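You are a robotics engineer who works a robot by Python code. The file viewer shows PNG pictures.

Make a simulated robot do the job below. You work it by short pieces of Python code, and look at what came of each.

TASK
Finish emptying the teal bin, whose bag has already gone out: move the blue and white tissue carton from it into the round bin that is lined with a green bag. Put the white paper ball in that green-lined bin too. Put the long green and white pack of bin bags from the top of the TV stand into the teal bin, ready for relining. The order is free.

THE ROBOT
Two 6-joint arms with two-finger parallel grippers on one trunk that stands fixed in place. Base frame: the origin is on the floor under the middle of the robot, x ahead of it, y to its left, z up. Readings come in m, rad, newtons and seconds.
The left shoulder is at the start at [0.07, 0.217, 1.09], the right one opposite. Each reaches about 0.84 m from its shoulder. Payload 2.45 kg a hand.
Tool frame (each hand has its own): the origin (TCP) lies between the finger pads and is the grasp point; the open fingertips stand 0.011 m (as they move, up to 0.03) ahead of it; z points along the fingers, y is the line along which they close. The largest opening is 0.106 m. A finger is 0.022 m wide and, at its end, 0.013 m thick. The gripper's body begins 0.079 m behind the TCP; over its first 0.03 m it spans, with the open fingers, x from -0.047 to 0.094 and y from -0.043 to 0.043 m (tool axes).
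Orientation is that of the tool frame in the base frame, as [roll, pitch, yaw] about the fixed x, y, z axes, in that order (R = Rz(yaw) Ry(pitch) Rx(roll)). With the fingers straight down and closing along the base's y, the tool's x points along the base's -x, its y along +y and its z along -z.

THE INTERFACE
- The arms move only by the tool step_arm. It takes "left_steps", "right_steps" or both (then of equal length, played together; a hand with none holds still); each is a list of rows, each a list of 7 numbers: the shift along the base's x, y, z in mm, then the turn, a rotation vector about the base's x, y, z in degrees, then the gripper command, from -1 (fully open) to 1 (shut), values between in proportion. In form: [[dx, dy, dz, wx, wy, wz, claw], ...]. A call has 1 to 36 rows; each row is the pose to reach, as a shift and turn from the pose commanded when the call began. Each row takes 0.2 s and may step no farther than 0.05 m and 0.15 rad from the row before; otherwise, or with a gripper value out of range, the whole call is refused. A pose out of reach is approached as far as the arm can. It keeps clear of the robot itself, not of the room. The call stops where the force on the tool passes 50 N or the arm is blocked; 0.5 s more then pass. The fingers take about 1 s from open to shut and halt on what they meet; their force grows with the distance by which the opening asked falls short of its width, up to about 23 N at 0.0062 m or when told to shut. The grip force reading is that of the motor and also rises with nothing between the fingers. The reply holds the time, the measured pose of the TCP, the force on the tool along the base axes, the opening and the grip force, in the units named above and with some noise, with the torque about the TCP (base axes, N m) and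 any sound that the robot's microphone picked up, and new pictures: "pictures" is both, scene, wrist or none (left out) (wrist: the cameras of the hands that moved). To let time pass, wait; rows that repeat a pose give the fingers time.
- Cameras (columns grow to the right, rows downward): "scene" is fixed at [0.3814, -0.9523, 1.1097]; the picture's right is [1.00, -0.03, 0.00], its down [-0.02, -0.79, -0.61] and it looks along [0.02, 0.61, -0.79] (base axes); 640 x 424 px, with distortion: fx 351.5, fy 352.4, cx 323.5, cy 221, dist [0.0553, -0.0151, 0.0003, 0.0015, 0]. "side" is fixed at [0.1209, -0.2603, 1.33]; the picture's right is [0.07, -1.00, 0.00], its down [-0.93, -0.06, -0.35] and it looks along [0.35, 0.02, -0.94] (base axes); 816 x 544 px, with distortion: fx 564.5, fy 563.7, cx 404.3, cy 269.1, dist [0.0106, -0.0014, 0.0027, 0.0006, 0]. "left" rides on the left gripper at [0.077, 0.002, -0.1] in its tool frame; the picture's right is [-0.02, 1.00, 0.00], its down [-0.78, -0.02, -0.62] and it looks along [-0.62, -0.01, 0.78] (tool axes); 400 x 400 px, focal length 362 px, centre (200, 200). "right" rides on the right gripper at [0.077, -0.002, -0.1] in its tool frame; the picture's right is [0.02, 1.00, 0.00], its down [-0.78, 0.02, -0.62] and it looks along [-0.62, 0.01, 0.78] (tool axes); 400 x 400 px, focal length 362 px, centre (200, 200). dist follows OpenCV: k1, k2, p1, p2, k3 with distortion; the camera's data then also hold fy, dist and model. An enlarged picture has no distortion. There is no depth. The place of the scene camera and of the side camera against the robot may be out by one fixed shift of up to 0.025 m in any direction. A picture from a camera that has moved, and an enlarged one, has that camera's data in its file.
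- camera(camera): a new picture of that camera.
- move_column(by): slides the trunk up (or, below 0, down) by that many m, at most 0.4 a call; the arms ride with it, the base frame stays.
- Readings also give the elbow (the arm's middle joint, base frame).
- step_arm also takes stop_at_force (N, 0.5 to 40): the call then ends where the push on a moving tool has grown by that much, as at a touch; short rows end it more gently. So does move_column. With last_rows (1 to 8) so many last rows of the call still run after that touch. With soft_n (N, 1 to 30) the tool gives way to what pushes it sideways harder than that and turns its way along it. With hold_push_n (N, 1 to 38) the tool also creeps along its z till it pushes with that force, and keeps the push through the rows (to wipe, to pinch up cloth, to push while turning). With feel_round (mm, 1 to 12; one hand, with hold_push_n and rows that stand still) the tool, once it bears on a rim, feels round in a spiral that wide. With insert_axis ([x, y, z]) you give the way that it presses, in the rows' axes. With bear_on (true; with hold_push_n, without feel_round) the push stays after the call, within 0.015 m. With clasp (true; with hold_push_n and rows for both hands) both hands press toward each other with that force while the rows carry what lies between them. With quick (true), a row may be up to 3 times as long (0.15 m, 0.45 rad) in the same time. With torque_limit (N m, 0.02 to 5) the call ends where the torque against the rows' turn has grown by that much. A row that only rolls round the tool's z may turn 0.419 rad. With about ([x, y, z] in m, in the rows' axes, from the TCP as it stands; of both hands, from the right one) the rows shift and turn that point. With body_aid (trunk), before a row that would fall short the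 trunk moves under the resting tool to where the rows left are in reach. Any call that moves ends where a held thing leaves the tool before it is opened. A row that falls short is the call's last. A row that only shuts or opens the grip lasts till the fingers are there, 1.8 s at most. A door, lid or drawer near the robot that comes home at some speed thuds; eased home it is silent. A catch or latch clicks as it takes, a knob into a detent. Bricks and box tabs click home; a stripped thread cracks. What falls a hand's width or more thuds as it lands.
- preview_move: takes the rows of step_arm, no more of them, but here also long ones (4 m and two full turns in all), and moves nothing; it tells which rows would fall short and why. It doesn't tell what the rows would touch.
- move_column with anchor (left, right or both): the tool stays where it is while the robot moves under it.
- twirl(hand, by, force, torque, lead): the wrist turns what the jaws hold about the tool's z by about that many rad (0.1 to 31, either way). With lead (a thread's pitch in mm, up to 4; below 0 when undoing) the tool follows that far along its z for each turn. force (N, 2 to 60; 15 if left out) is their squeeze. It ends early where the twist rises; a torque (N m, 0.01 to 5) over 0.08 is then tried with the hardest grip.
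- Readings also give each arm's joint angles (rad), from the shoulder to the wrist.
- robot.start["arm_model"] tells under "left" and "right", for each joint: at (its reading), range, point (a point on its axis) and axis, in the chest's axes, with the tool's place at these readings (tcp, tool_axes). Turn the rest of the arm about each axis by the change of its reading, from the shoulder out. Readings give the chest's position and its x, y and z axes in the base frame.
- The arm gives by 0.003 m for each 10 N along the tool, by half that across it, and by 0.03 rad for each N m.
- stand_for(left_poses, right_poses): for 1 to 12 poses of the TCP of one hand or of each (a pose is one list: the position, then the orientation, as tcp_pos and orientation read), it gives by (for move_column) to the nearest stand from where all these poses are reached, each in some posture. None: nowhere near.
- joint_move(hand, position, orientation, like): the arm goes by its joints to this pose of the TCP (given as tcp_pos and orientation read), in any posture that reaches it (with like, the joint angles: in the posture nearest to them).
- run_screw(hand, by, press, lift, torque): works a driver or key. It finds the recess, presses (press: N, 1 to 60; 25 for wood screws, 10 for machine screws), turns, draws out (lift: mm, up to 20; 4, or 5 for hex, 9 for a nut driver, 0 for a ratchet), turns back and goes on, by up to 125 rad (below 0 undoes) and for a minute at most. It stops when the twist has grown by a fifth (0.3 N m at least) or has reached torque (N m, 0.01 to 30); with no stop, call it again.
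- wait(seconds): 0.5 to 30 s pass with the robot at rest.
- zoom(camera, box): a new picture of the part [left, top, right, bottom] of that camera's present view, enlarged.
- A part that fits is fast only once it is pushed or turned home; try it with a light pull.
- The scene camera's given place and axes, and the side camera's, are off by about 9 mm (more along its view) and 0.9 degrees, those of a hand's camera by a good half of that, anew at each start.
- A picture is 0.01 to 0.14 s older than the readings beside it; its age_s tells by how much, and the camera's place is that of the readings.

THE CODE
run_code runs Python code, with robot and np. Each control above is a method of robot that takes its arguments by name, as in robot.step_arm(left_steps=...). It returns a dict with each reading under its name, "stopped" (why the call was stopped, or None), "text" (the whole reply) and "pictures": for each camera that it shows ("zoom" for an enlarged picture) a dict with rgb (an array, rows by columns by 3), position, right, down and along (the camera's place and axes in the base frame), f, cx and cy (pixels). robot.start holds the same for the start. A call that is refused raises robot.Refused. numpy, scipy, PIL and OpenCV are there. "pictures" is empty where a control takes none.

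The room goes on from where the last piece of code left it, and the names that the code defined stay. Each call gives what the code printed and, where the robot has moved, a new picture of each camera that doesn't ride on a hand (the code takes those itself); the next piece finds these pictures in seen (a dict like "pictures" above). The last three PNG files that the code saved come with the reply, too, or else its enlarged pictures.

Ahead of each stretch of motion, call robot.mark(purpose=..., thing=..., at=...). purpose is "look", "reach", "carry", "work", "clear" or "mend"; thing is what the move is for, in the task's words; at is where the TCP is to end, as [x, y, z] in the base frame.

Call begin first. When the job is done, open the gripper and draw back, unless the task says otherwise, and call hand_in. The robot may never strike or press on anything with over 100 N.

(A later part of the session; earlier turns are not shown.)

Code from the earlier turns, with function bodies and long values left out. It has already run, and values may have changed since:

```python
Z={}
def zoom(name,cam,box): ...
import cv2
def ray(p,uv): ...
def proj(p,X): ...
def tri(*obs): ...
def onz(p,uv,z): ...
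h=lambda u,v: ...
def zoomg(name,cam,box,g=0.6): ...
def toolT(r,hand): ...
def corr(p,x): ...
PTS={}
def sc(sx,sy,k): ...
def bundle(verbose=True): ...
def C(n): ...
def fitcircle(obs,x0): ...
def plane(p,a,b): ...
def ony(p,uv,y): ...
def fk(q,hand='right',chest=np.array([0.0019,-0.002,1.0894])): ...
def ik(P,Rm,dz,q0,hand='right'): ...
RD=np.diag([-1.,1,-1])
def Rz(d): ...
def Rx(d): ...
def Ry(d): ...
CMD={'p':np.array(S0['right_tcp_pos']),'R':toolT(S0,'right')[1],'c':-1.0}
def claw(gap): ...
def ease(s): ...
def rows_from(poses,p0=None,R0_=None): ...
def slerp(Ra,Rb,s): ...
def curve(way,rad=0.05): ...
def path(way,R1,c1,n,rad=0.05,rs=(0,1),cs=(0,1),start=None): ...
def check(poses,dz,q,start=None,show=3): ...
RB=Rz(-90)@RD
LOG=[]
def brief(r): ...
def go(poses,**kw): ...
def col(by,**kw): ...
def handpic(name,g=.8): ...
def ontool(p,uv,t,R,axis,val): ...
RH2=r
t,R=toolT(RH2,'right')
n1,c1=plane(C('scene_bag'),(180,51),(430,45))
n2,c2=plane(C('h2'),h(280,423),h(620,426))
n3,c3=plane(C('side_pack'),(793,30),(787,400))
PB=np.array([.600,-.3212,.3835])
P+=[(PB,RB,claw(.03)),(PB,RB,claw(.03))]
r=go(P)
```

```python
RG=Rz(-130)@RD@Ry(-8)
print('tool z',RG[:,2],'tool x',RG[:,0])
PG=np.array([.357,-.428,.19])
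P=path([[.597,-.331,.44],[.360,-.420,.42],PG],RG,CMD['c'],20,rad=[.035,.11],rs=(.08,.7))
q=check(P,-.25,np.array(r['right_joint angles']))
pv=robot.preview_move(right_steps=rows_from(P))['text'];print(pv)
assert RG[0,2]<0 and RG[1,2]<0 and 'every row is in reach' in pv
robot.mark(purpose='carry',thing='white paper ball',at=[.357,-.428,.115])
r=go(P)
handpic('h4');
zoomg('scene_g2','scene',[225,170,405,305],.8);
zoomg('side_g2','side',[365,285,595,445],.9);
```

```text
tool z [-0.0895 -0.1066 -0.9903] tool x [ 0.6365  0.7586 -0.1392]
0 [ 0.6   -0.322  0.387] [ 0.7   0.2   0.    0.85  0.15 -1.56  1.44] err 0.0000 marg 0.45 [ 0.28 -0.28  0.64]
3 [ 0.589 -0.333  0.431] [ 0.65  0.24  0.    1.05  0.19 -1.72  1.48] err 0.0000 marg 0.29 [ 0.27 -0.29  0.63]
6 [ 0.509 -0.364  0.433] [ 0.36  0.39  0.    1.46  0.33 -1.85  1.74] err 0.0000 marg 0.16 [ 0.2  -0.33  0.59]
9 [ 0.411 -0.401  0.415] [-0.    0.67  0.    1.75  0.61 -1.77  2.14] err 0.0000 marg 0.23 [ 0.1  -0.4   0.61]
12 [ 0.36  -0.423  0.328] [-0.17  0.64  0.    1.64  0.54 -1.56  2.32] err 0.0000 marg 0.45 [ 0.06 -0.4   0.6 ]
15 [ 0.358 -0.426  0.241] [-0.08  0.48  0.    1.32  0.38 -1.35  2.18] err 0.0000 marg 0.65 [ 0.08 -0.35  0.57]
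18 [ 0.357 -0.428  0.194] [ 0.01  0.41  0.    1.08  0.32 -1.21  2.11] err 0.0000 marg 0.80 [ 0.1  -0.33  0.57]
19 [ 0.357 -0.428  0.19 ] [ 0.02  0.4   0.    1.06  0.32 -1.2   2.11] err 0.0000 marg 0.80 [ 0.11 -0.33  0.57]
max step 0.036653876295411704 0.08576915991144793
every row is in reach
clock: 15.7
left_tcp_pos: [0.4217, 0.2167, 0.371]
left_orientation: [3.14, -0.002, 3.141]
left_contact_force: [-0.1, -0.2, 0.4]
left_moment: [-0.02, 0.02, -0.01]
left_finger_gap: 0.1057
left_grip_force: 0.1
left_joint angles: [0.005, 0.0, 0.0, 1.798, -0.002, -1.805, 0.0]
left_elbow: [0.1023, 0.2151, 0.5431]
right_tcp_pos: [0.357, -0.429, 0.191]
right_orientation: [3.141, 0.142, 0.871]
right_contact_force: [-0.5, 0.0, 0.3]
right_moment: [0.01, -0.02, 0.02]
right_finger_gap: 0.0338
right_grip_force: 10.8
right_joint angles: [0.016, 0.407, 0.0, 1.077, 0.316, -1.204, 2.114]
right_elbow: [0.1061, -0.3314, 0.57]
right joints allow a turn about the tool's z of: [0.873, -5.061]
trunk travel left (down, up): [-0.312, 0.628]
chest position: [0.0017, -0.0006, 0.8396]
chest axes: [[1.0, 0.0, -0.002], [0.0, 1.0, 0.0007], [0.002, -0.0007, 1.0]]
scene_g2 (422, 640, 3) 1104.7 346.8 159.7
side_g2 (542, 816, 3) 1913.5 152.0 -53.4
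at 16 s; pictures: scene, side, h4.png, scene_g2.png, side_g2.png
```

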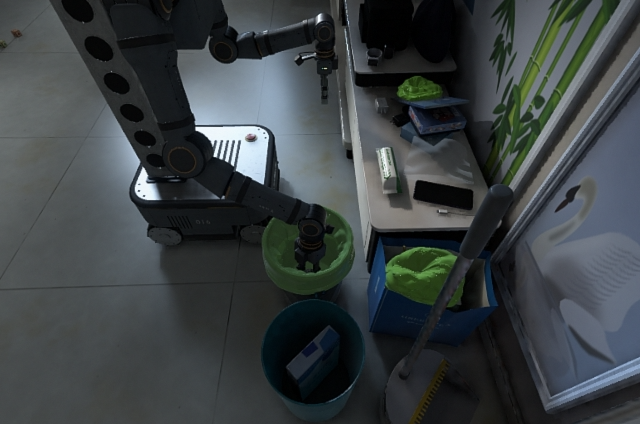

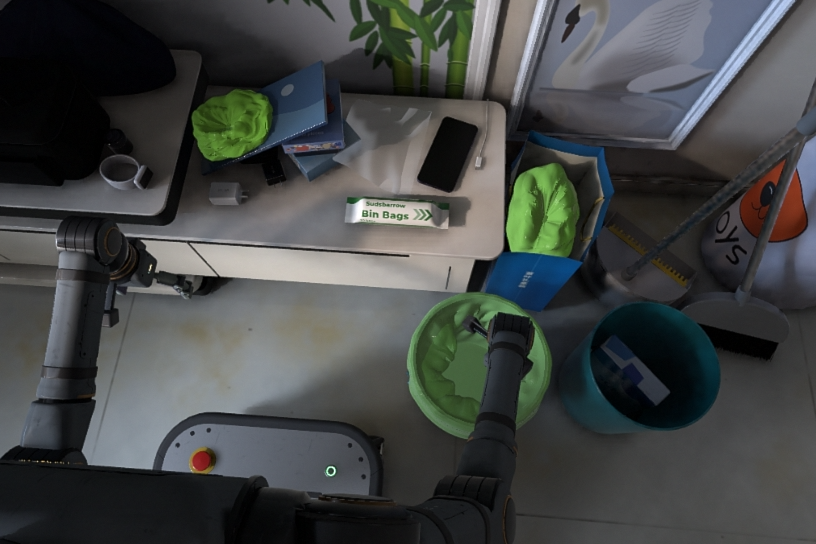

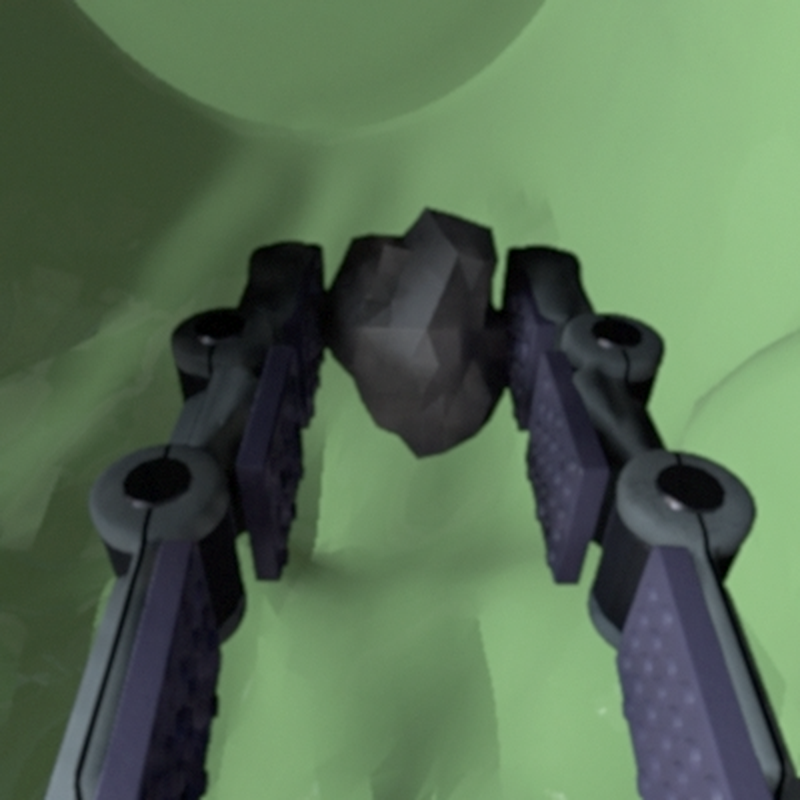

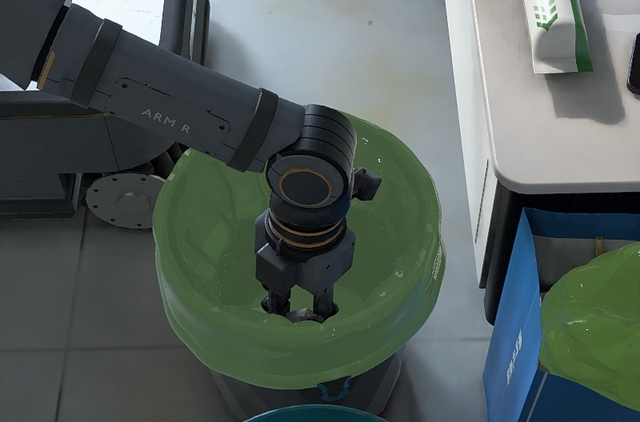

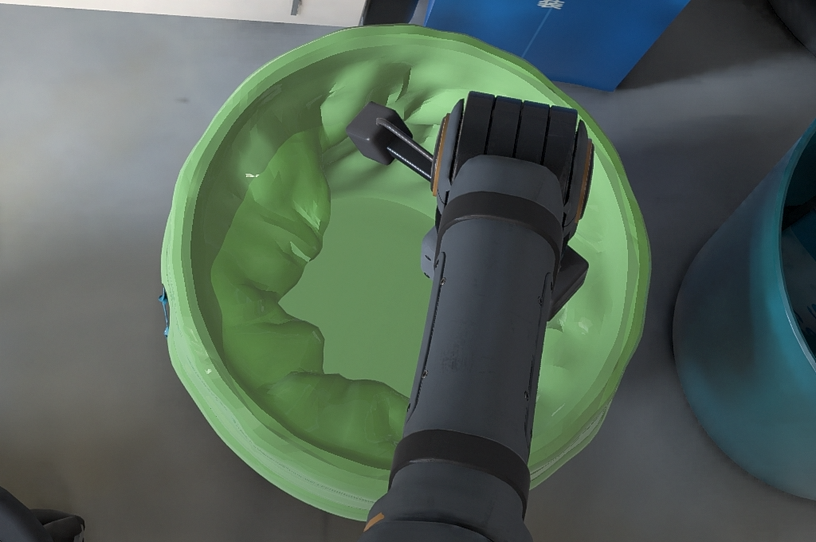

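```python
print('green floor',fitcircle([('side_green',[(340,194),(430,215),(480,270),(499,340),(494,395)]),('scene_green',[(255,283),(320,257),(385,277)]),('h4',[h(76,2),h(180,92),h(335,130),h(460,88),h(545,3)]),('h1',[h(60,5),h(100,62),h(170,91)])],[.37,-.4,.02,.08]))
r=col(-0.08,stop_at_force=3)
handpic('h5');
zoomg('scene_g3','scene',[225,170,405,305],.8);
zoomg('side_g3','side',[365,285,595,445],.9);
```

```text
green floor (array([ 0.3612, -0.37  , -0.0016,  0.0955]), np.float64(0.005460580651045613))
clock: 21.2
left_tcp_pos: [0.4234, 0.2163, 0.2903]
left_orientation: [3.14, -0.002, 3.141]
left_contact_force: [0.0, -0.2, -0.4]
left_moment: [0.02, -0.02, -0.02]
left_finger_gap: 0.1057
left_grip_force: 0.0
left_joint angles: [0.005, -0.002, 0.0, 1.799, -0.002, -1.805, 0.0]
left_elbow: [0.0991, 0.2149, 0.4638]
right_tcp_pos: [0.3571, -0.4299, 0.1112]
right_orientation: [3.141, 0.142, 0.871]
right_contact_force: [0.8, 0.4, 0.1]
right_moment: [0.02, 0.01, -0.02]
right_finger_gap: 0.0338
right_grip_force: 10.7
right_joint angles: [0.016, 0.408, 0.0, 1.077, 0.318, -1.204, 2.114]
right_elbow: [0.1038, -0.3372, 0.4876]
trunk travel left (down, up): [-0.232, 0.708]
chest position: [0.0019, 0.0003, 0.7601]
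chest axes: [[1.0, 0.0, -0.002], [0.0, 1.0, 0.0008], [0.002, -0.0008, 1.0]]
scene_g3 (422, 640, 3) 1104.7 346.8 159.7
side_g3 (542, 816, 3) 1913.5 152.0 -53.4
at 21 s; pictures: scene, side, h5.png, scene_g3.png, side_g3.png
```

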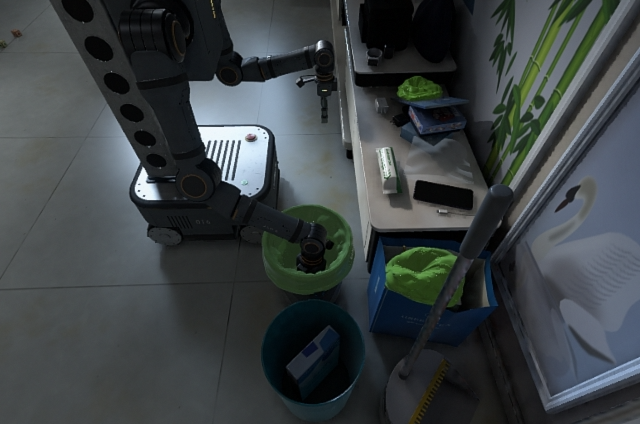

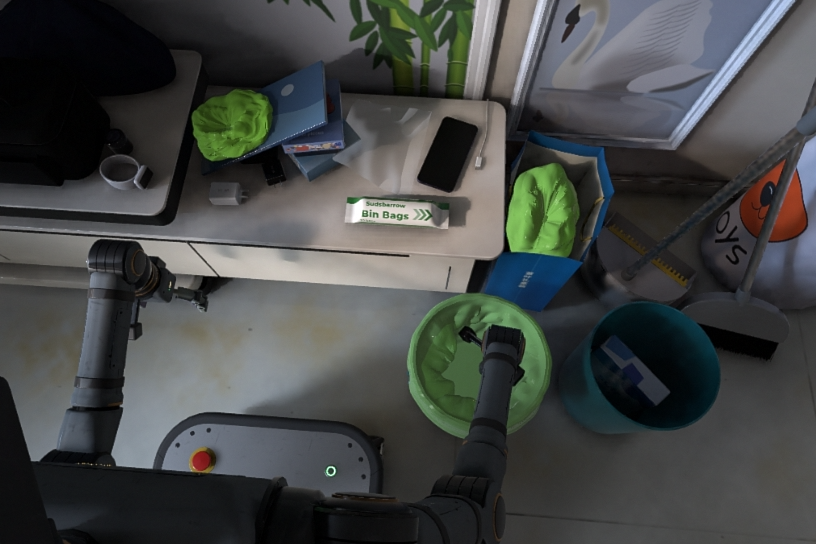

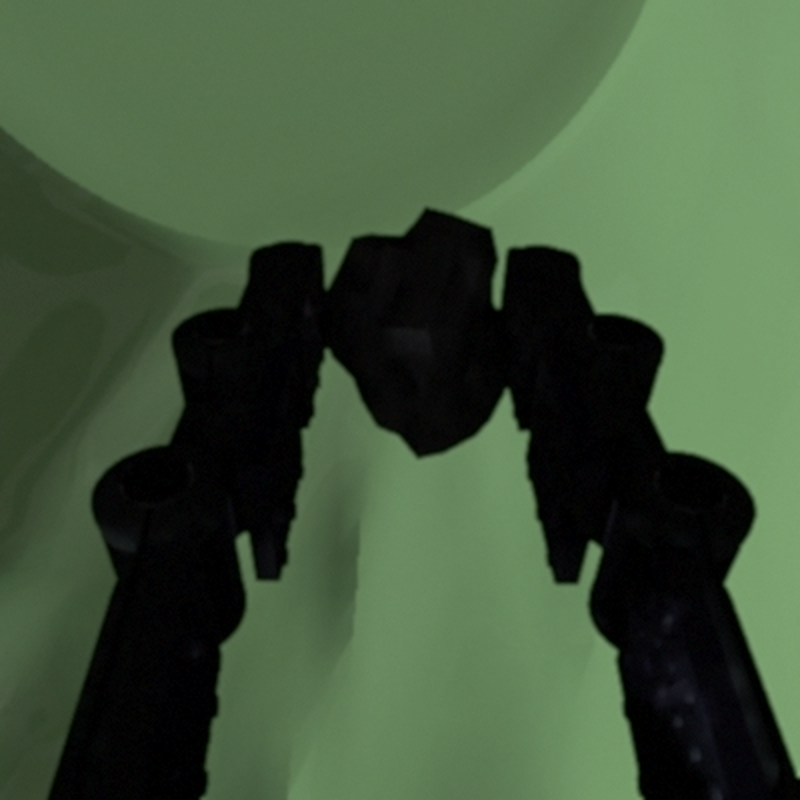

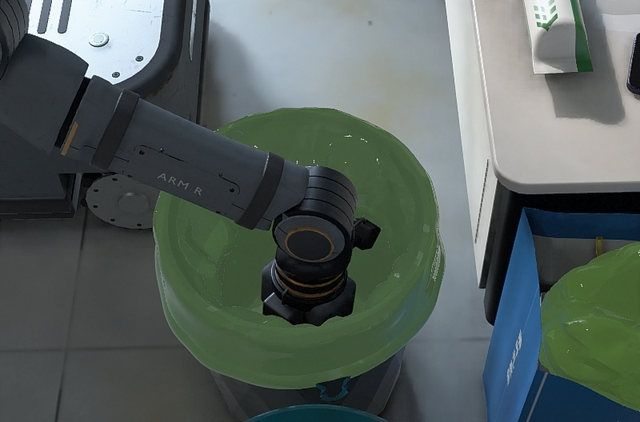

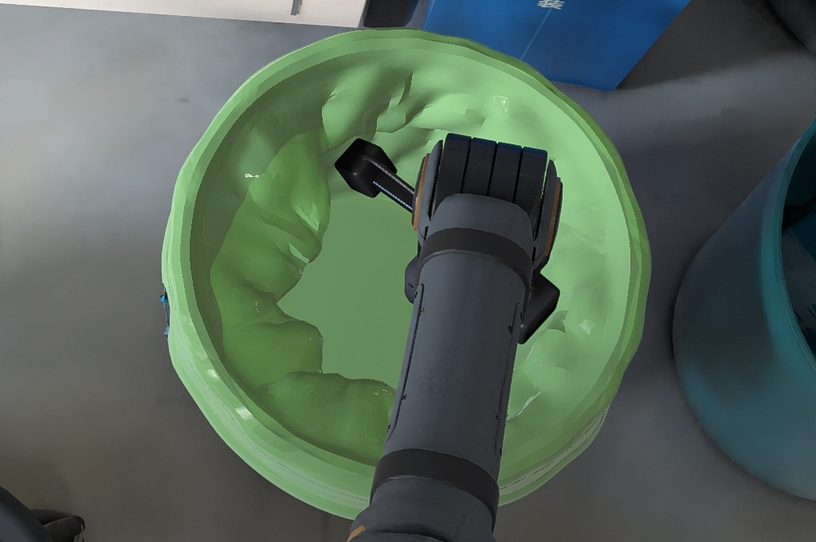

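```python
def shift(a,b,box,m=25):
    x0,y0,x1,y1=box
    A=cv2.cvtColor(Z[a]['rgb'],cv2.COLOR_RGB2GRAY).astype(np.float32);B=cv2.cvtColor(Z[b]['rgb'],cv2.COLOR_RGB2GRAY).astype(np.float32)
    ya=max(0,y0-m);xa=max(0,x0-m)
    res=cv2.matchTemplate(B[ya:y1+m,xa:x1+m],A[y0:y1,x0:x1],cv2.TM_CCOEFF_NORMED);_,v,_,l=cv2.minMaxLoc(res)
    return l[0]+xa-x0,l[1]+ya-y0,round(v,2)
for box in [(260,230,340,340),(370,55,430,130),(150,270,190,350),(260,360,340,410)]: print(box,shift('side_green','side_g2',box),shift('side_green','side_g3',box))
print(shift('scene_g2','scene_g3',(310,365,360,400)))
t,R=toolT(r,'right')
for nm,v in {'box':[(-.047,.016,-.093),(-.047,-.016,-.093),(-.047,-.016,-.123)],'body':[(-.025,.043,-.085),(-.025,-.043,-.085)],'cam':[(.108,.021,-.105),(.108,-.021,-.105)],'knuckle':[(-.014,.045,-.04),(-.014,-.045,-.04)]}.items():
    for w in v:
        X=t+R@np.array(w);print(nm,X,np.hypot(X[0]-.361,X[1]-.371))
```

```text
(260, 230, 340, 340) (0, 0, 0.99) (-1, 1, 0.96)
(370, 55, 430, 130) (1, -1, 0.69) (2, 4, 0.97)
(150, 270, 190, 350) (0, 0, 0.99) (0, -1, 0.95)
(260, 360, 340, 410) (0, 0, 0.99) (-1, 0, 0.96)
(-1, 0, 0.98)
box [ 0.3478 -0.4657  0.2099] 0.8367959910176779
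box [ 0.3233 -0.4451  0.2099] 0.8169531293108954
box [ 0.326  -0.4418  0.2396] 0.8135758842036053
body [ 0.3818 -0.4673  0.1989] 0.8385462349806748
body [ 0.316  -0.4119  0.1989] 0.7841989881693779
cam [ 0.4515 -0.3502  0.1999] 0.7268925112088086
cam [ 0.4194 -0.3232  0.1998] 0.6966364824431576
knuckle [ 0.3862 -0.4651  0.1528] 0.8365165021386973
knuckle [ 0.3174 -0.4072  0.1528] 0.7793980454695766
at 21 s; pictures: none, as the robot has not moved
```

```python
CMD['p']=toolT(r,'right')[0]
RC=Rz(-136.8)@RD
PR=CMD['p']+[-.003,.005,0]
Pa=[(PR,RG,CMD['c']),(PR,RG,claw(.054))]
st={'p':PR,'R':RG,'c':claw(.054)}
Pb=path([[.357,-.423,.385],[.3723,-.6711,.385],[.3723,-.6711,.29]],RC,claw(.074),22,rad=[.09,.07],rs=(.3,.8),cs=(.4,.8),start=st)
q=check(Pa+Pb,-.33,np.array(r['right_joint angles']),show=2)
pv=robot.preview_move(right_steps=rows_from(Pa+Pb))['text'];print(pv)
assert 'every row is in reach' in pv
robot.mark(purpose='clear',thing='white paper ball',at=PR.round(3).tolist())
r=go(Pa)
handpic('h6',.5);
```

```text
0 [ 0.354 -0.425  0.111] [ 0.    0.4   0.    1.09  0.31 -1.2   2.12] err 0.0000 marg 0.80 [ 0.1  -0.33  0.49]
2 [ 0.354 -0.425  0.115] [-0.01  0.4   0.    1.11  0.32 -1.22  2.12] err 0.0000 marg 0.79 [ 0.1  -0.33  0.49]
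4 [ 0.354 -0.425  0.139] [-0.05  0.44  0.    1.24  0.35 -1.29  2.16] err 0.0000 marg 0.71 [ 0.09 -0.34  0.49]
6 [ 0.355 -0.424  0.184] [-0.12  0.52  0.    1.43  0.42 -1.42  2.22] err 0.0000 marg 0.59 [ 0.07 -0.36  0.5 ]
8 [ 0.356 -0.424  0.244] [-0.18  0.65  0.    1.64  0.54 -1.54  2.32] err 0.0000 marg 0.46 [ 0.06 -0.4   0.52]
10 [ 0.356 -0.425  0.314] [-0.24  0.88  0.    1.83  0.78 -1.6   2.49] err 0.0000 marg 0.41 [ 0.06 -0.45  0.57]
12 [ 0.359 -0.463  0.375] [-0.51  1.57  0.    1.87  1.37 -1.16  2.67] err 0.0008 marg 0.33 [ 0.1  -0.51  0.75]
13 [ 0.362 -0.499  0.384] [-0.48  1.57  0.    1.75  1.44 -1.18  2.55] err 0.0082 marg 0.46 [ 0.1  -0.51  0.75]
14 [ 0.364 -0.537  0.385] [-0.48  1.57  0.    1.62  1.52 -1.16  2.41] err 0.0093 marg 0.59 [ 0.1  -0.51  0.75]
15 [ 0.366 -0.573  0.385] [-0.48  1.57  0.    1.49  1.59 -1.13  2.28] err 0.0065 marg 0.67 [ 0.1  -0.51  0.75]
16 [ 0.368 -0.607  0.385] [-0.49  1.57  0.    1.38  1.66 -1.1   2.17] err 0.0008 marg 0.66 [ 0.1  -0.51  0.75]
18 [ 0.372 -0.659  0.361] [ 0.03  1.16  0.    1.06  1.2  -1.4   1.91] err 0.0000 marg 0.61 [ 0.1  -0.49  0.64]
20 [ 0.372 -0.671  0.318] [ 0.2   1.02  0.    0.84  1.01 -1.38  1.77] err 0.0000 marg 0.63 [ 0.13 -0.47  0.61]
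22 [ 0.372 -0.671  0.293] [ 0.27  0.95  0.    0.73  0.94 -1.34  1.72] err 0.0000 marg 0.67 [ 0.15 -0.46  0.6 ]
23 [ 0.372 -0.671  0.29 ] [ 0.28  0.94  0.    0.72  0.93 -1.33  1.71] err 0.0000 marg 0.68 [ 0.15 -0.46  0.6 ]
max step 0.03761299669371251 0.024911471494448972
right hand would fall short: row 13, 14, 15, 16, 17, 18, 19 (row 13: the arm can't take that pose from this posture; short by 0.003 m and 0.0 rad; another posture of the arm reaches the last pose; with body_aid the robot looks for a place from which the rows are in reach)
Traceback (most recent call last):
  File "code20", line 9, in <module>
    assert 'every row is in reach' in pv
           ^^^^^^^^^^^^^^^^^^^^^^^^^^^^^
AssertionError
at 21 s; pictures: scene, side
```

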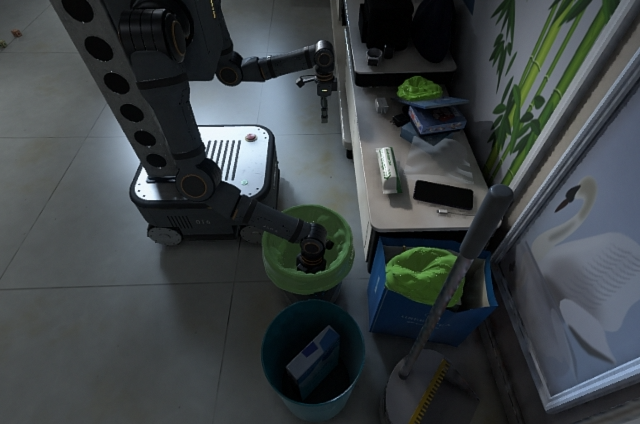

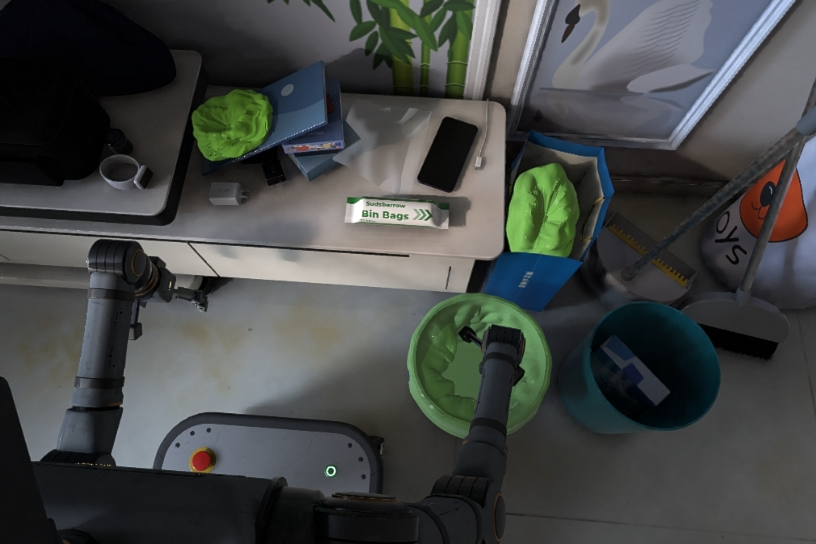

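```python
Pb=path([[.357,-.423,.347],[.3723,-.6711,.352],[.3723,-.6711,.29]],RC,claw(.074),20,rad=[.06,.06],rs=(.3,.8),cs=(.4,.8),start=st)
q=check(Pa+Pb,-.33,np.array(r['right_joint angles']),show=1)
pv=robot.preview_move(right_steps=rows_from(Pa+Pb))['text'];print(pv)
assert 'every row is in reach' in pv
robot.mark(purpose='clear',thing='white paper ball',at=PR.round(3).tolist())
r=go(Pa)
handpic('h6',.5);
```

```text
0 [ 0.354 -0.425  0.111] [ 0.    0.4   0.    1.09  0.31 -1.2   2.12] err 0.0000 marg 0.80 [ 0.1  -0.33  0.49]
1 [ 0.354 -0.425  0.111] [ 0.    0.4   0.    1.09  0.31 -1.2   2.12] err 0.0000 marg 0.80 [ 0.1  -0.33  0.49]
2 [ 0.354 -0.425  0.115] [-0.01  0.41  0.    1.11  0.32 -1.22  2.12] err 0.0000 marg 0.79 [ 0.1  -0.33  0.49]
3 [ 0.354 -0.425  0.125] [-0.03  0.42  0.    1.17  0.33 -1.25  2.14] err 0.0000 marg 0.76 [ 0.09 -0.34  0.49]
4 [ 0.354 -0.425  0.142] [-0.06  0.44  0.    1.25  0.35 -1.3   2.16] err 0.0000 marg 0.71 [ 0.08 -0.35  0.49]
5 [ 0.355 -0.424  0.163] [-0.09  0.48  0.    1.35  0.38 -1.36  2.19] err 0.0000 marg 0.65 [ 0.08 -0.35  0.49]
6 [ 0.355 -0.424  0.189] [-0.13  0.53  0.    1.45  0.43 -1.43  2.23] err 0.0000 marg 0.58 [ 0.07 -0.37  0.5 ]
7 [ 0.355 -0.424  0.219] [-0.16  0.59  0.    1.56  0.48 -1.5   2.28] err 0.0000 marg 0.51 [ 0.06 -0.38  0.51]
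8 [ 0.356 -0.424  0.252] [-0.18  0.67  0.    1.67  0.56 -1.56  2.33] err 0.0000 marg 0.45 [ 0.06 -0.4   0.53]
9 [ 0.356 -0.423  0.288] [-0.22  0.78  0.    1.77  0.68 -1.59  2.42] err 0.0000 marg 0.42 [ 0.05 -0.43  0.55]
10 [ 0.357 -0.431  0.323] [-0.26  0.96  0.    1.84  0.86 -1.56  2.52] err 0.0000 marg 0.45 [ 0.06 -0.46  0.59]
11 [ 0.359 -0.46   0.345] [-0.33  1.19  0.    1.82  1.08 -1.41  2.56] err 0.0000 marg 0.44 [ 0.06 -0.49  0.65]
12 [ 0.362 -0.497  0.348] [-0.4   1.34  0.    1.72  1.24 -1.26  2.51] err 0.0000 marg 0.50 [ 0.07 -0.51  0.69]
13 [ 0.364 -0.534  0.349] [-0.42  1.39  0.    1.61  1.34 -1.19  2.4 ] err 0.0000 marg 0.60 [ 0.08 -0.51  0.7 ]
14 [ 0.366 -0.569  0.35 ] [-0.36  1.35  0.    1.48  1.37 -1.21  2.28] err 0.0000 marg 0.72 [ 0.08 -0.51  0.69]
15 [ 0.368 -0.602  0.351] [-0.25  1.28  0.    1.34  1.34 -1.27  2.15] err 0.0000 marg 0.74 [ 0.08 -0.5   0.67]
16 [ 0.37  -0.632  0.349] [-0.1   1.19  0.    1.19  1.26 -1.34  2.02] err 0.0000 marg 0.67 [ 0.09 -0.49  0.65]
17 [ 0.371 -0.655  0.338] [ 0.05  1.1   0.    1.02  1.14 -1.38  1.89] err 0.0000 marg 0.63 [ 0.11 -0.48  0.63]
18 [ 0.372 -0.667  0.32 ] [ 0.17  1.03  0.    0.88  1.04 -1.38  1.8 ] err 0.0000 marg 0.63 [ 0.13 -0.47  0.61]
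19 [ 0.372 -0.67   0.304] [ 0.23  0.98  0.    0.79  0.98 -1.35  1.75] err 0.0000 marg 0.65 [ 0.14 -0.46  0.61]
20 [ 0.372 -0.671  0.294] [ 0.27  0.95  0.    0.74  0.94 -1.34  1.72] err 0.0000 marg 0.67 [ 0.14 -0.46  0.6 ]
21 [ 0.372 -0.671  0.29 ] [ 0.28  0.94  0.    0.72  0.93 -1.33  1.71] err 0.0000 marg 0.68 [ 0.15 -0.46  0.6 ]
max step 0.0373238599442471 0.027386722097166718
every row is in reach
clock: 22.0
left_tcp_pos: [0.4235, 0.2162, 0.2903]
left_orientation: [3.14, -0.002, 3.141]
left_contact_force: [0.6, -0.4, 0.0]
left_moment: [0.0, 0.04, 0.03]
left_finger_gap: 0.1057
left_grip_force: 0.1
left_joint angles: [0.005, -0.002, 0.0, 1.799, -0.003, -1.805, 0.0]
left_elbow: [0.0991, 0.2149, 0.4638]
right_tcp_pos: [0.3551, -0.4226, 0.1101]
right_orientation: [-3.141, 0.142, 0.873]
right_contact_force: [0.0, 1.0, 0.3]
right_moment: [0.0, 0.0, -0.01]
right_finger_gap: 0.0535
right_grip_force: 0.0
right_joint angles: [0.007, 0.398, 0.0, 1.091, 0.309, -1.208, 2.122]
right_elbow: [0.1019, -0.3304, 0.4846]
right joints allow a turn about the tool's z of: [0.873, -5.061]
trunk travel left (down, up): [-0.232, 0.708]
chest position: [0.0018, 0.0004, 0.7602]
chest axes: [[1.0, 0.0, -0.002], [0.0, 1.0, 0.0007], [0.002, -0.0007, 1.0]]
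at 22 s; pictures: scene, side, h6.png
```

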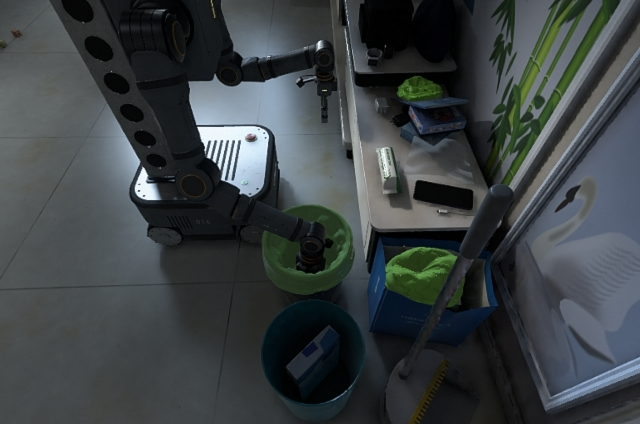

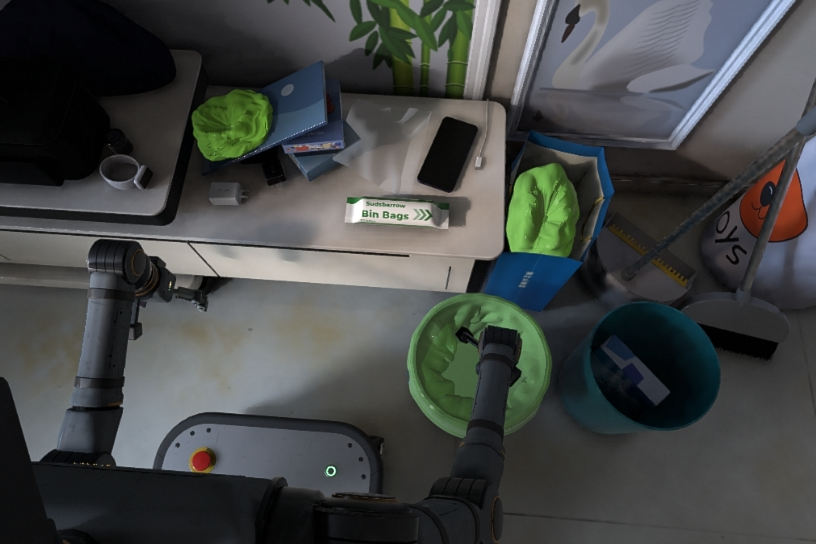

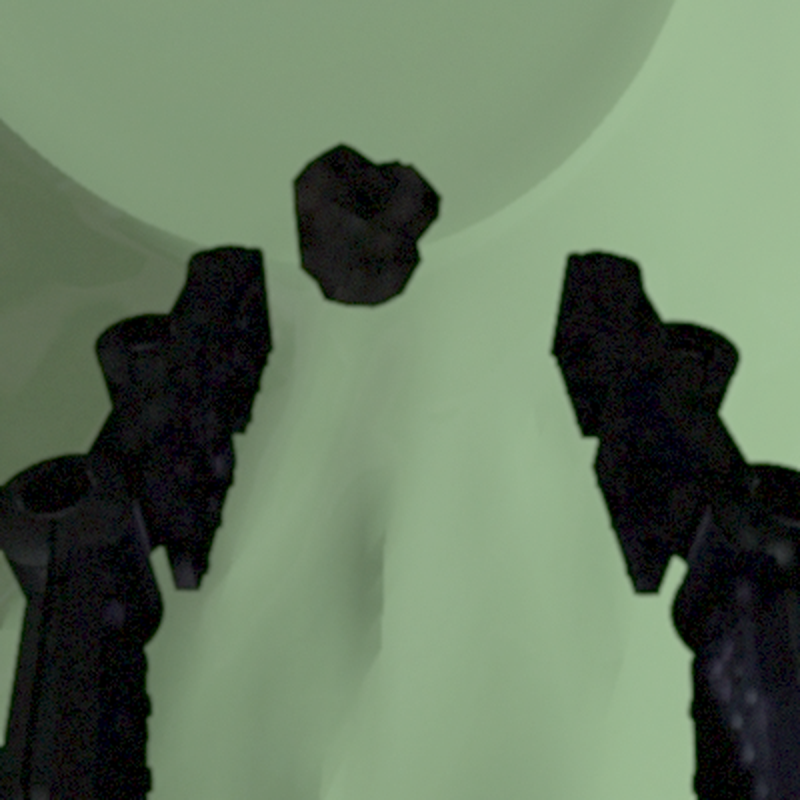

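```python
print('ball at',onz(C('h6'),h(366,226),.025))
robot.mark(purpose='reach',thing='blue and white tissue carton',at=[.372,-.671,.212])
r=go(Pb);RH7=r
handpic('h7',.55);
zoomg('scene_t2','scene',[225,260,425,424],.6);Z['scene_t2']['cam']='scene'
zoomg('side_g4','side',[365,285,595,445],.9);Z['side_g4']['cam']='side'
```

```text
ball at [ 0.3312 -0.4354  0.025 ]
clock: 26.4
left_tcp_pos: [0.4234, 0.2162, 0.2903]
left_orientation: [3.14, -0.002, 3.141]
left_contact_force: [0.2, -0.3, -0.3]
left_moment: [-0.03, -0.02, 0.0]
left_finger_gap: 0.1057
left_grip_force: 0.1
left_joint angles: [0.005, 0.0, 0.0, 1.799, -0.002, -1.803, 0.0]
left_elbow: [0.0998, 0.2177, 0.4631]
right_tcp_pos: [0.3719, -0.6694, 0.2894]
right_orientation: [-3.14, 0.002, 0.756]
right_contact_force: [0.0, -0.3, 0.2]
right_moment: [0.03, -0.01, 0.03]
right_finger_gap: 0.0728
right_grip_force: 0.2
right_joint angles: [0.264, 0.953, 0.0, 0.742, 0.942, -1.333, 1.719]
right_elbow: [0.1451, -0.459, 0.6029]
right joints allow a turn about the tool's z of: [1.222, -4.712]
trunk travel left (down, up): [-0.232, 0.708]
chest position: [0.0016, -0.001, 0.761]
chest axes: [[1.0, 0.0001, -0.0021], [-0.0001, 1.0, 0.0016], [0.0021, -0.0016, 1.0]]
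scene_t2 (422, 640, 3) 925.1 316.3 -101.8
side_g4 (542, 816, 3) 1913.5 152.0 -53.4
at 26 s; pictures: scene, side, h7.png, scene_t2.png, side_g4.png
```

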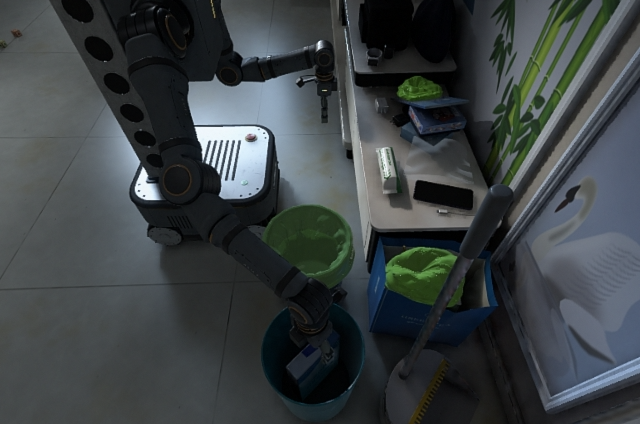

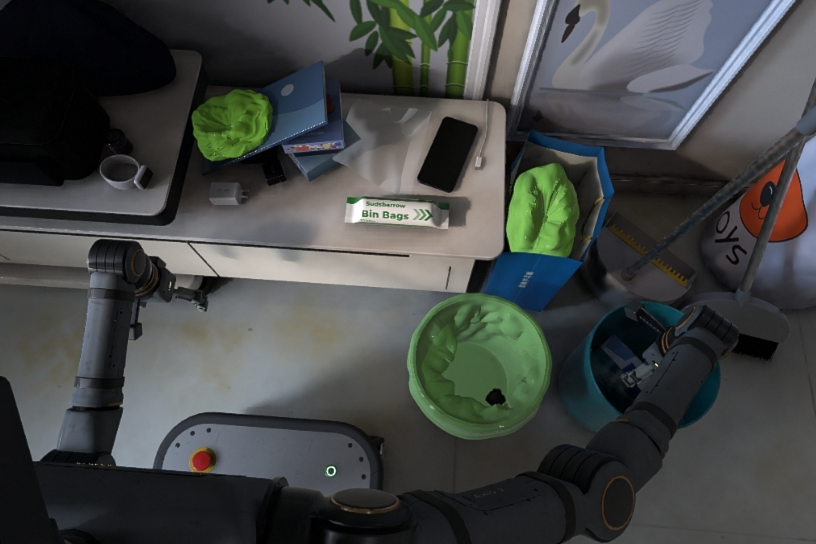

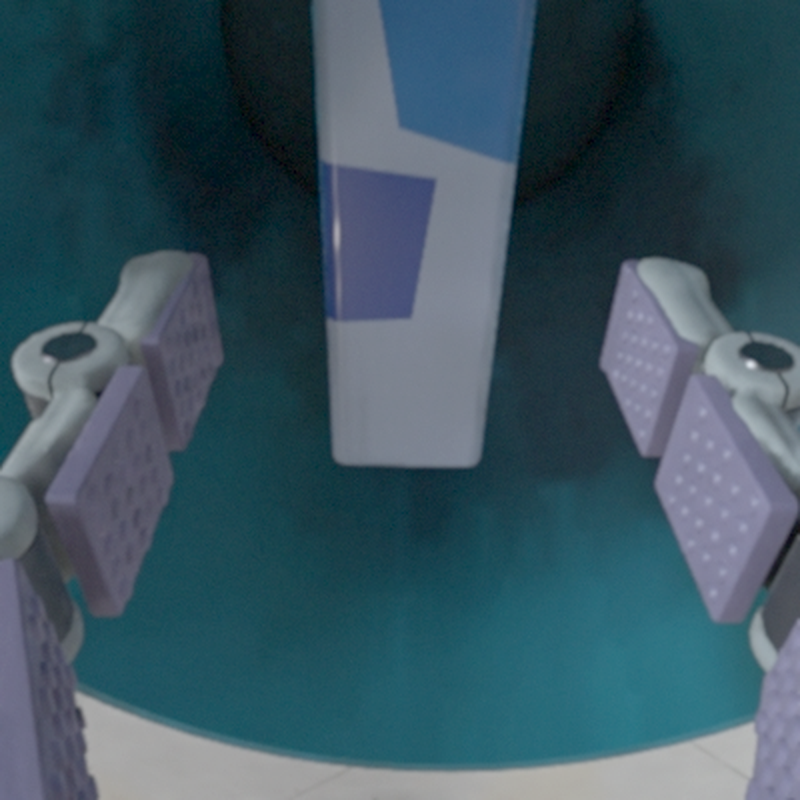

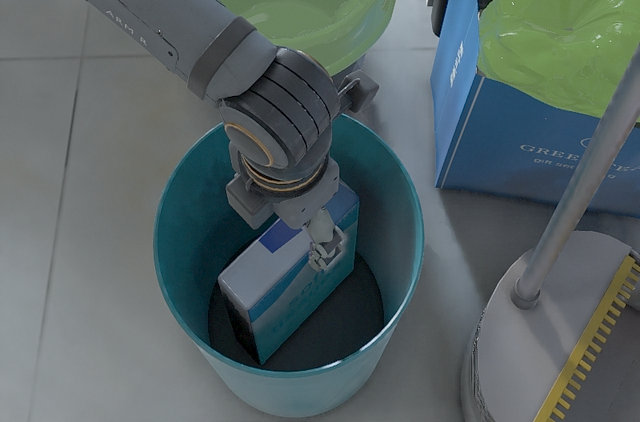

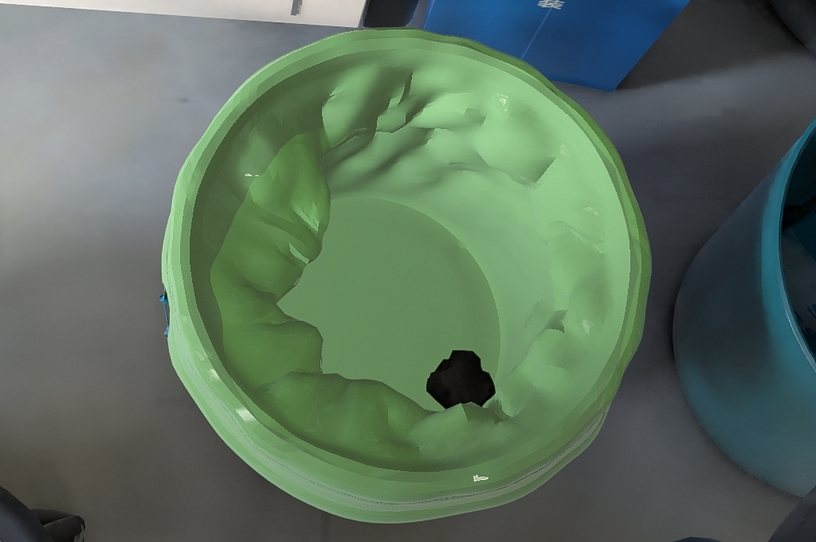

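```python
t,R=toolT(RH7,'right')
print('pattern',tri((C('h7'),h(436,180)),(C('side_teal'),(368,264)),(C('scene_teal'),(331,196))),tri((C('h7'),h(412,317)),(C('side_teal'),(405,313)),(C('scene_teal'),(294,223))))
print(np.array([R.T@(onz(C('h7'),h(*uv),.228)-t) for uv in [(312,5),(537,5),(333,455),(483,455),(408,467)]]))
print('ball outline',np.array([onz(C('side_g4'),uv,.025)[:2] for uv in [(453,351),(475,351),(494,385),(485,403),(445,407),(427,385),(440,368)]]))
r=col(-0.078)
assert r['stopped'] is None
CMD['p']=toolT(r,'right')[0]
r=go([(CMD['p'],RC,claw(.028))]*2)
handpic('h8',.55);
zoomg('scene_t3','scene',[225,260,425,424],.6);
```

```text
pattern (array([ 0.3835, -0.6659,  0.2297]), array([0.0013, 0.0005, 0.0009])) (array([ 0.3553, -0.6859,  0.2298]), array([0.0007, 0.0005, 0.0002]))
[[ 0.0434 -0.0204  0.0613]
 [ 0.0442  0.0216  0.0613]
 [-0.0704 -0.0211  0.0616]
 [-0.0694  0.0215  0.0615]
 [-0.0746  0.0003  0.0615]]
ball outline [[ 0.3478 -0.43  ]
 [ 0.3489 -0.4446]
 [ 0.3275 -0.4574]
 [ 0.3154 -0.4517]
 [ 0.3109 -0.4255]
 [ 0.3243 -0.4133]
 [ 0.336  -0.4216]]
clock: 28.0
left_tcp_pos: [0.422, 0.2167, 0.2123]
left_orientation: [3.14, -0.002, 3.141]
left_contact_force: [-0.1, 0.8, -0.1]
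left_moment: [-0.01, -0.01, 0.0]
left_finger_gap: 0.1057
left_grip_force: 0.1
left_joint angles: [0.005, 0.0, 0.0, 1.799, 0.0, -1.805, 0.0]
left_elbow: [0.1015, 0.2153, 0.3847]
right_tcp_pos: [0.3728, -0.6696, 0.2128]
right_orientation: [3.141, 0.004, 0.756]
right_contact_force: [0.3, 0.0, 0.1]
right_moment: [0.04, -0.01, -0.03]
right_finger_gap: 0.0728
right_grip_force: 0.1
right_joint angles: [0.262, 0.956, 0.0, 0.747, 0.944, -1.335, 1.723]
right_elbow: [0.1432, -0.4587, 0.5281]
trunk travel left (down, up): [-0.154, 0.786]
chest position: [0.0016, -0.0014, 0.6817]
chest axes: [[1.0, 0.0, -0.0021], [0.0, 1.0, 0.0015], [0.0021, -0.0015, 1.0]]
clock: 29.1
left_tcp_pos: [0.422, 0.2166, 0.2119]
left_orientation: [3.14, -0.002, 3.141]
left_contact_force: [-0.6, 0.4, 1.1]
left_mean force: [0.08, 0.15, 0.28]
left_moment: [0.0, 0.01, 0.0]
left_finger_gap: 0.1057
left_grip_force: 0.1
left_joint angles: [0.007, 0.0, 0.0, 1.798, -0.002, -1.805, 0.0]
left_elbow: [0.1015, 0.2153, 0.3847]
right_tcp_pos: [0.3722, -0.6707, 0.212]
right_orientation: [-3.138, 0.004, 0.756]
right_contact_force: [-0.4, -0.6, 1.1]
right_mean force: [-0.04, 0.03, 0.46]
right_moment: [-0.01, 0.01, 0.01]
right_finger_gap: 0.0416
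right_grip_force: 22.7
right_joint angles: [0.269, 0.951, 0.0, 0.738, 0.939, -1.337, 1.717]
right_elbow: [0.1407, -0.4572, 0.5246]
right joints allow a turn about the tool's z of: [1.222, -4.712]
trunk travel left (down, up): [-0.154, 0.786]
chest position: [0.0016, -0.0013, 0.6818]
chest axes: [[1.0, 0.0, -0.002], [0.0, 1.0, 0.0014], [0.002, -0.0014, 1.0]]
scene_t3 (422, 640, 3) 925.1 316.3 -101.8
at 29 s; pictures: scene, side, h8.png, scene_t3.png
```

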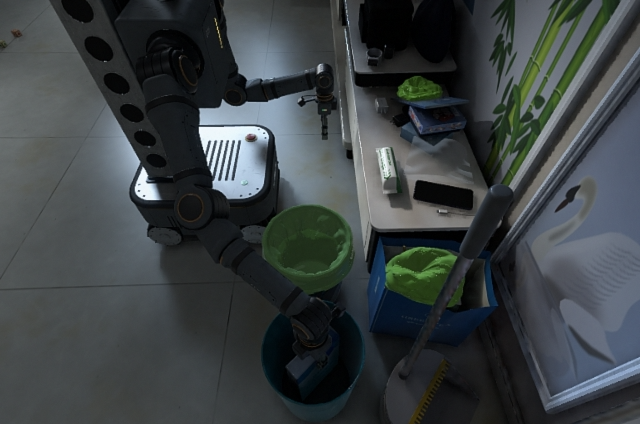

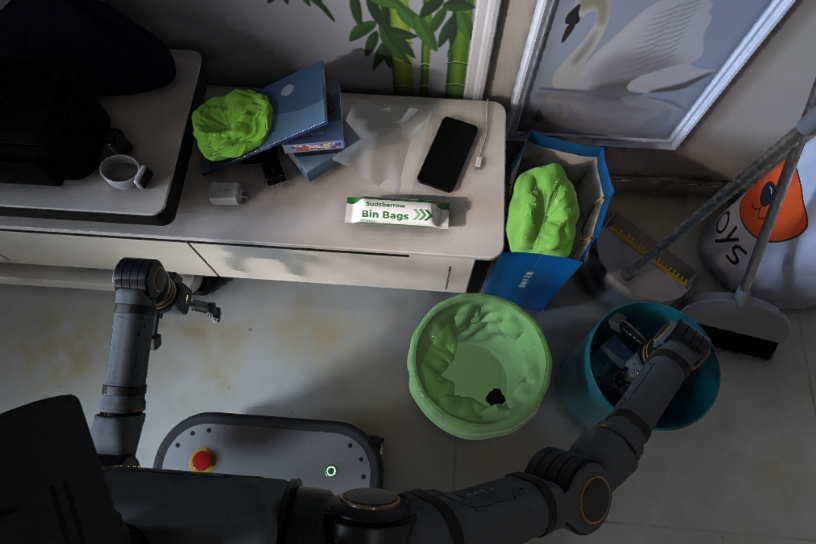

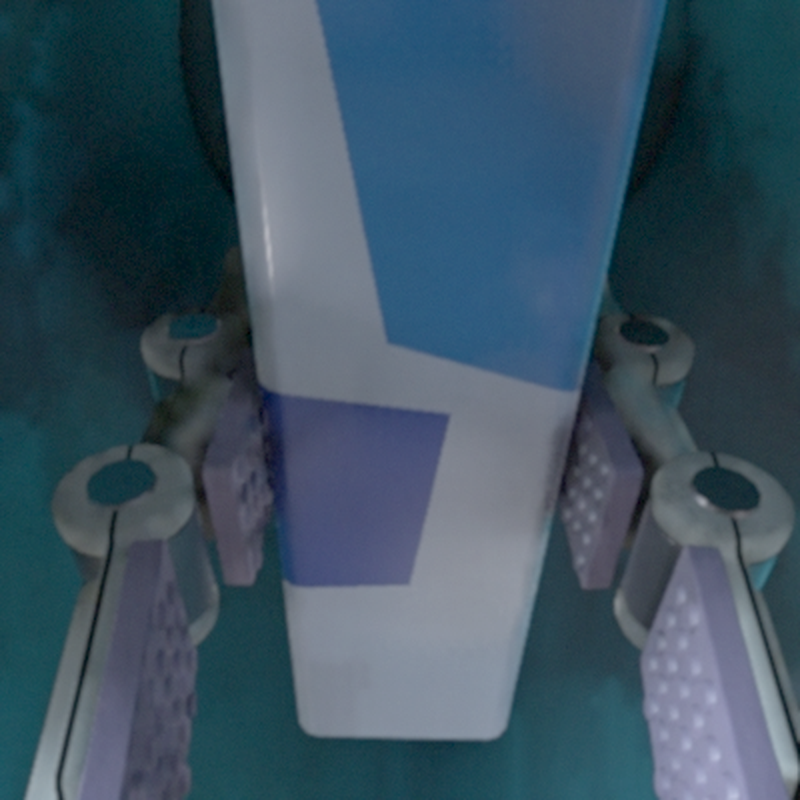

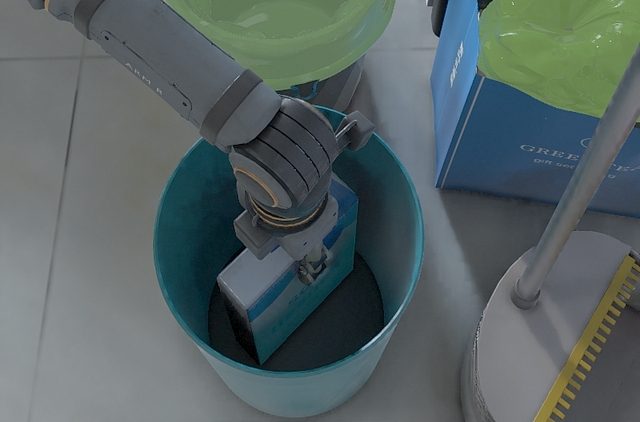

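```python
robot.mark(purpose='carry',thing='blue and white tissue carton',at=[.371,-.372,.212])
r=col(0.315)
assert r['stopped'] is None
CMD['p']=toolT(r,'right')[0]
RCG=Rz(-165)@RD
P=path([[.371,-.372,.535],[.371,-.372,.445]],RCG,CMD['c'],15,rad=[.06],rs=(0,.92))
q=check(P,-.093,np.array(r['right_joint angles']),show=1)
pv=robot.preview_move(right_steps=rows_from(P))['text'];print(pv)
handpic('h9',.55);
zoomg('scene_t4','scene',[215,200,445,424],.6);
```

```text
clock: 31.9
left_tcp_pos: [0.4229, 0.2165, 0.3709]
left_orientation: [3.14, -0.004, 3.141]
left_contact_force: [-0.2, 0.7, 0.7]
left_moment: [0.03, -0.06, 0.02]
left_finger_gap: 0.1057
left_grip_force: 0.0
left_joint angles: [0.009, 0.0, 0.0, 1.813, 0.0, -1.822, 0.0]
left_elbow: [0.1006, 0.2208, 0.537]
right_tcp_pos: [0.3736, -0.6701, 0.3694]
right_orientation: [-3.138, 0.004, 0.756]
right_contact_force: [-0.1, 0.8, -0.1]
right_moment: [-0.07, -0.01, -0.01]
right_finger_gap: 0.0276
right_grip_force: 0.2
right_joint angles: [0.25, 0.967, 0.0, 0.77, 0.956, -1.347, 1.735]
right_elbow: [0.1399, -0.4626, 0.6812]
trunk travel left (down, up): [-0.305, 0.635]
chest position: [0.0019, -0.0018, 0.8326]
chest axes: [[1.0, 0.0, -0.0028], [0.0, 1.0, 0.002], [0.0028, -0.002, 1.0]]
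stopped: the held thing left the tool; the commanded pose is now the measured one
Traceback (most recent call last):
  File "code24", line 3, in <module>
    assert r['stopped'] is None
           ^^^^^^^^^^^^^^^^^^^^
AssertionError
at 32 s; pictures: scene, side
```

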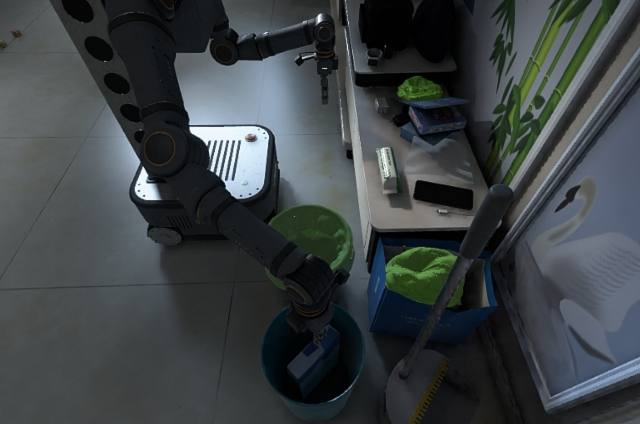

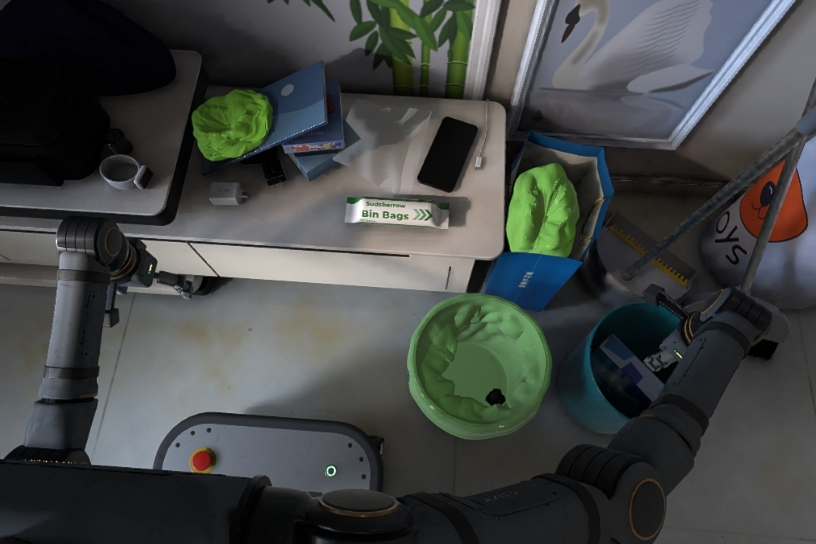

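```python
RH9=r
handpic('h9',.55);
zoomg('scene_t4','scene',[245,285,385,424],.6);Z['scene_t4']['cam']='scene'
zoomg('side_t4','side',[550,280,740,450],.6);Z['side_t4']['cam']='side'
```

```text
scene_t4 (422, 640, 3) 1094.6 346.4 -198.0
side_t4 (542, 816, 3) 1800.1 -356.2 -33.0
at 32 s; pictures: h9.png, scene_t4.png, side_t4.png
```

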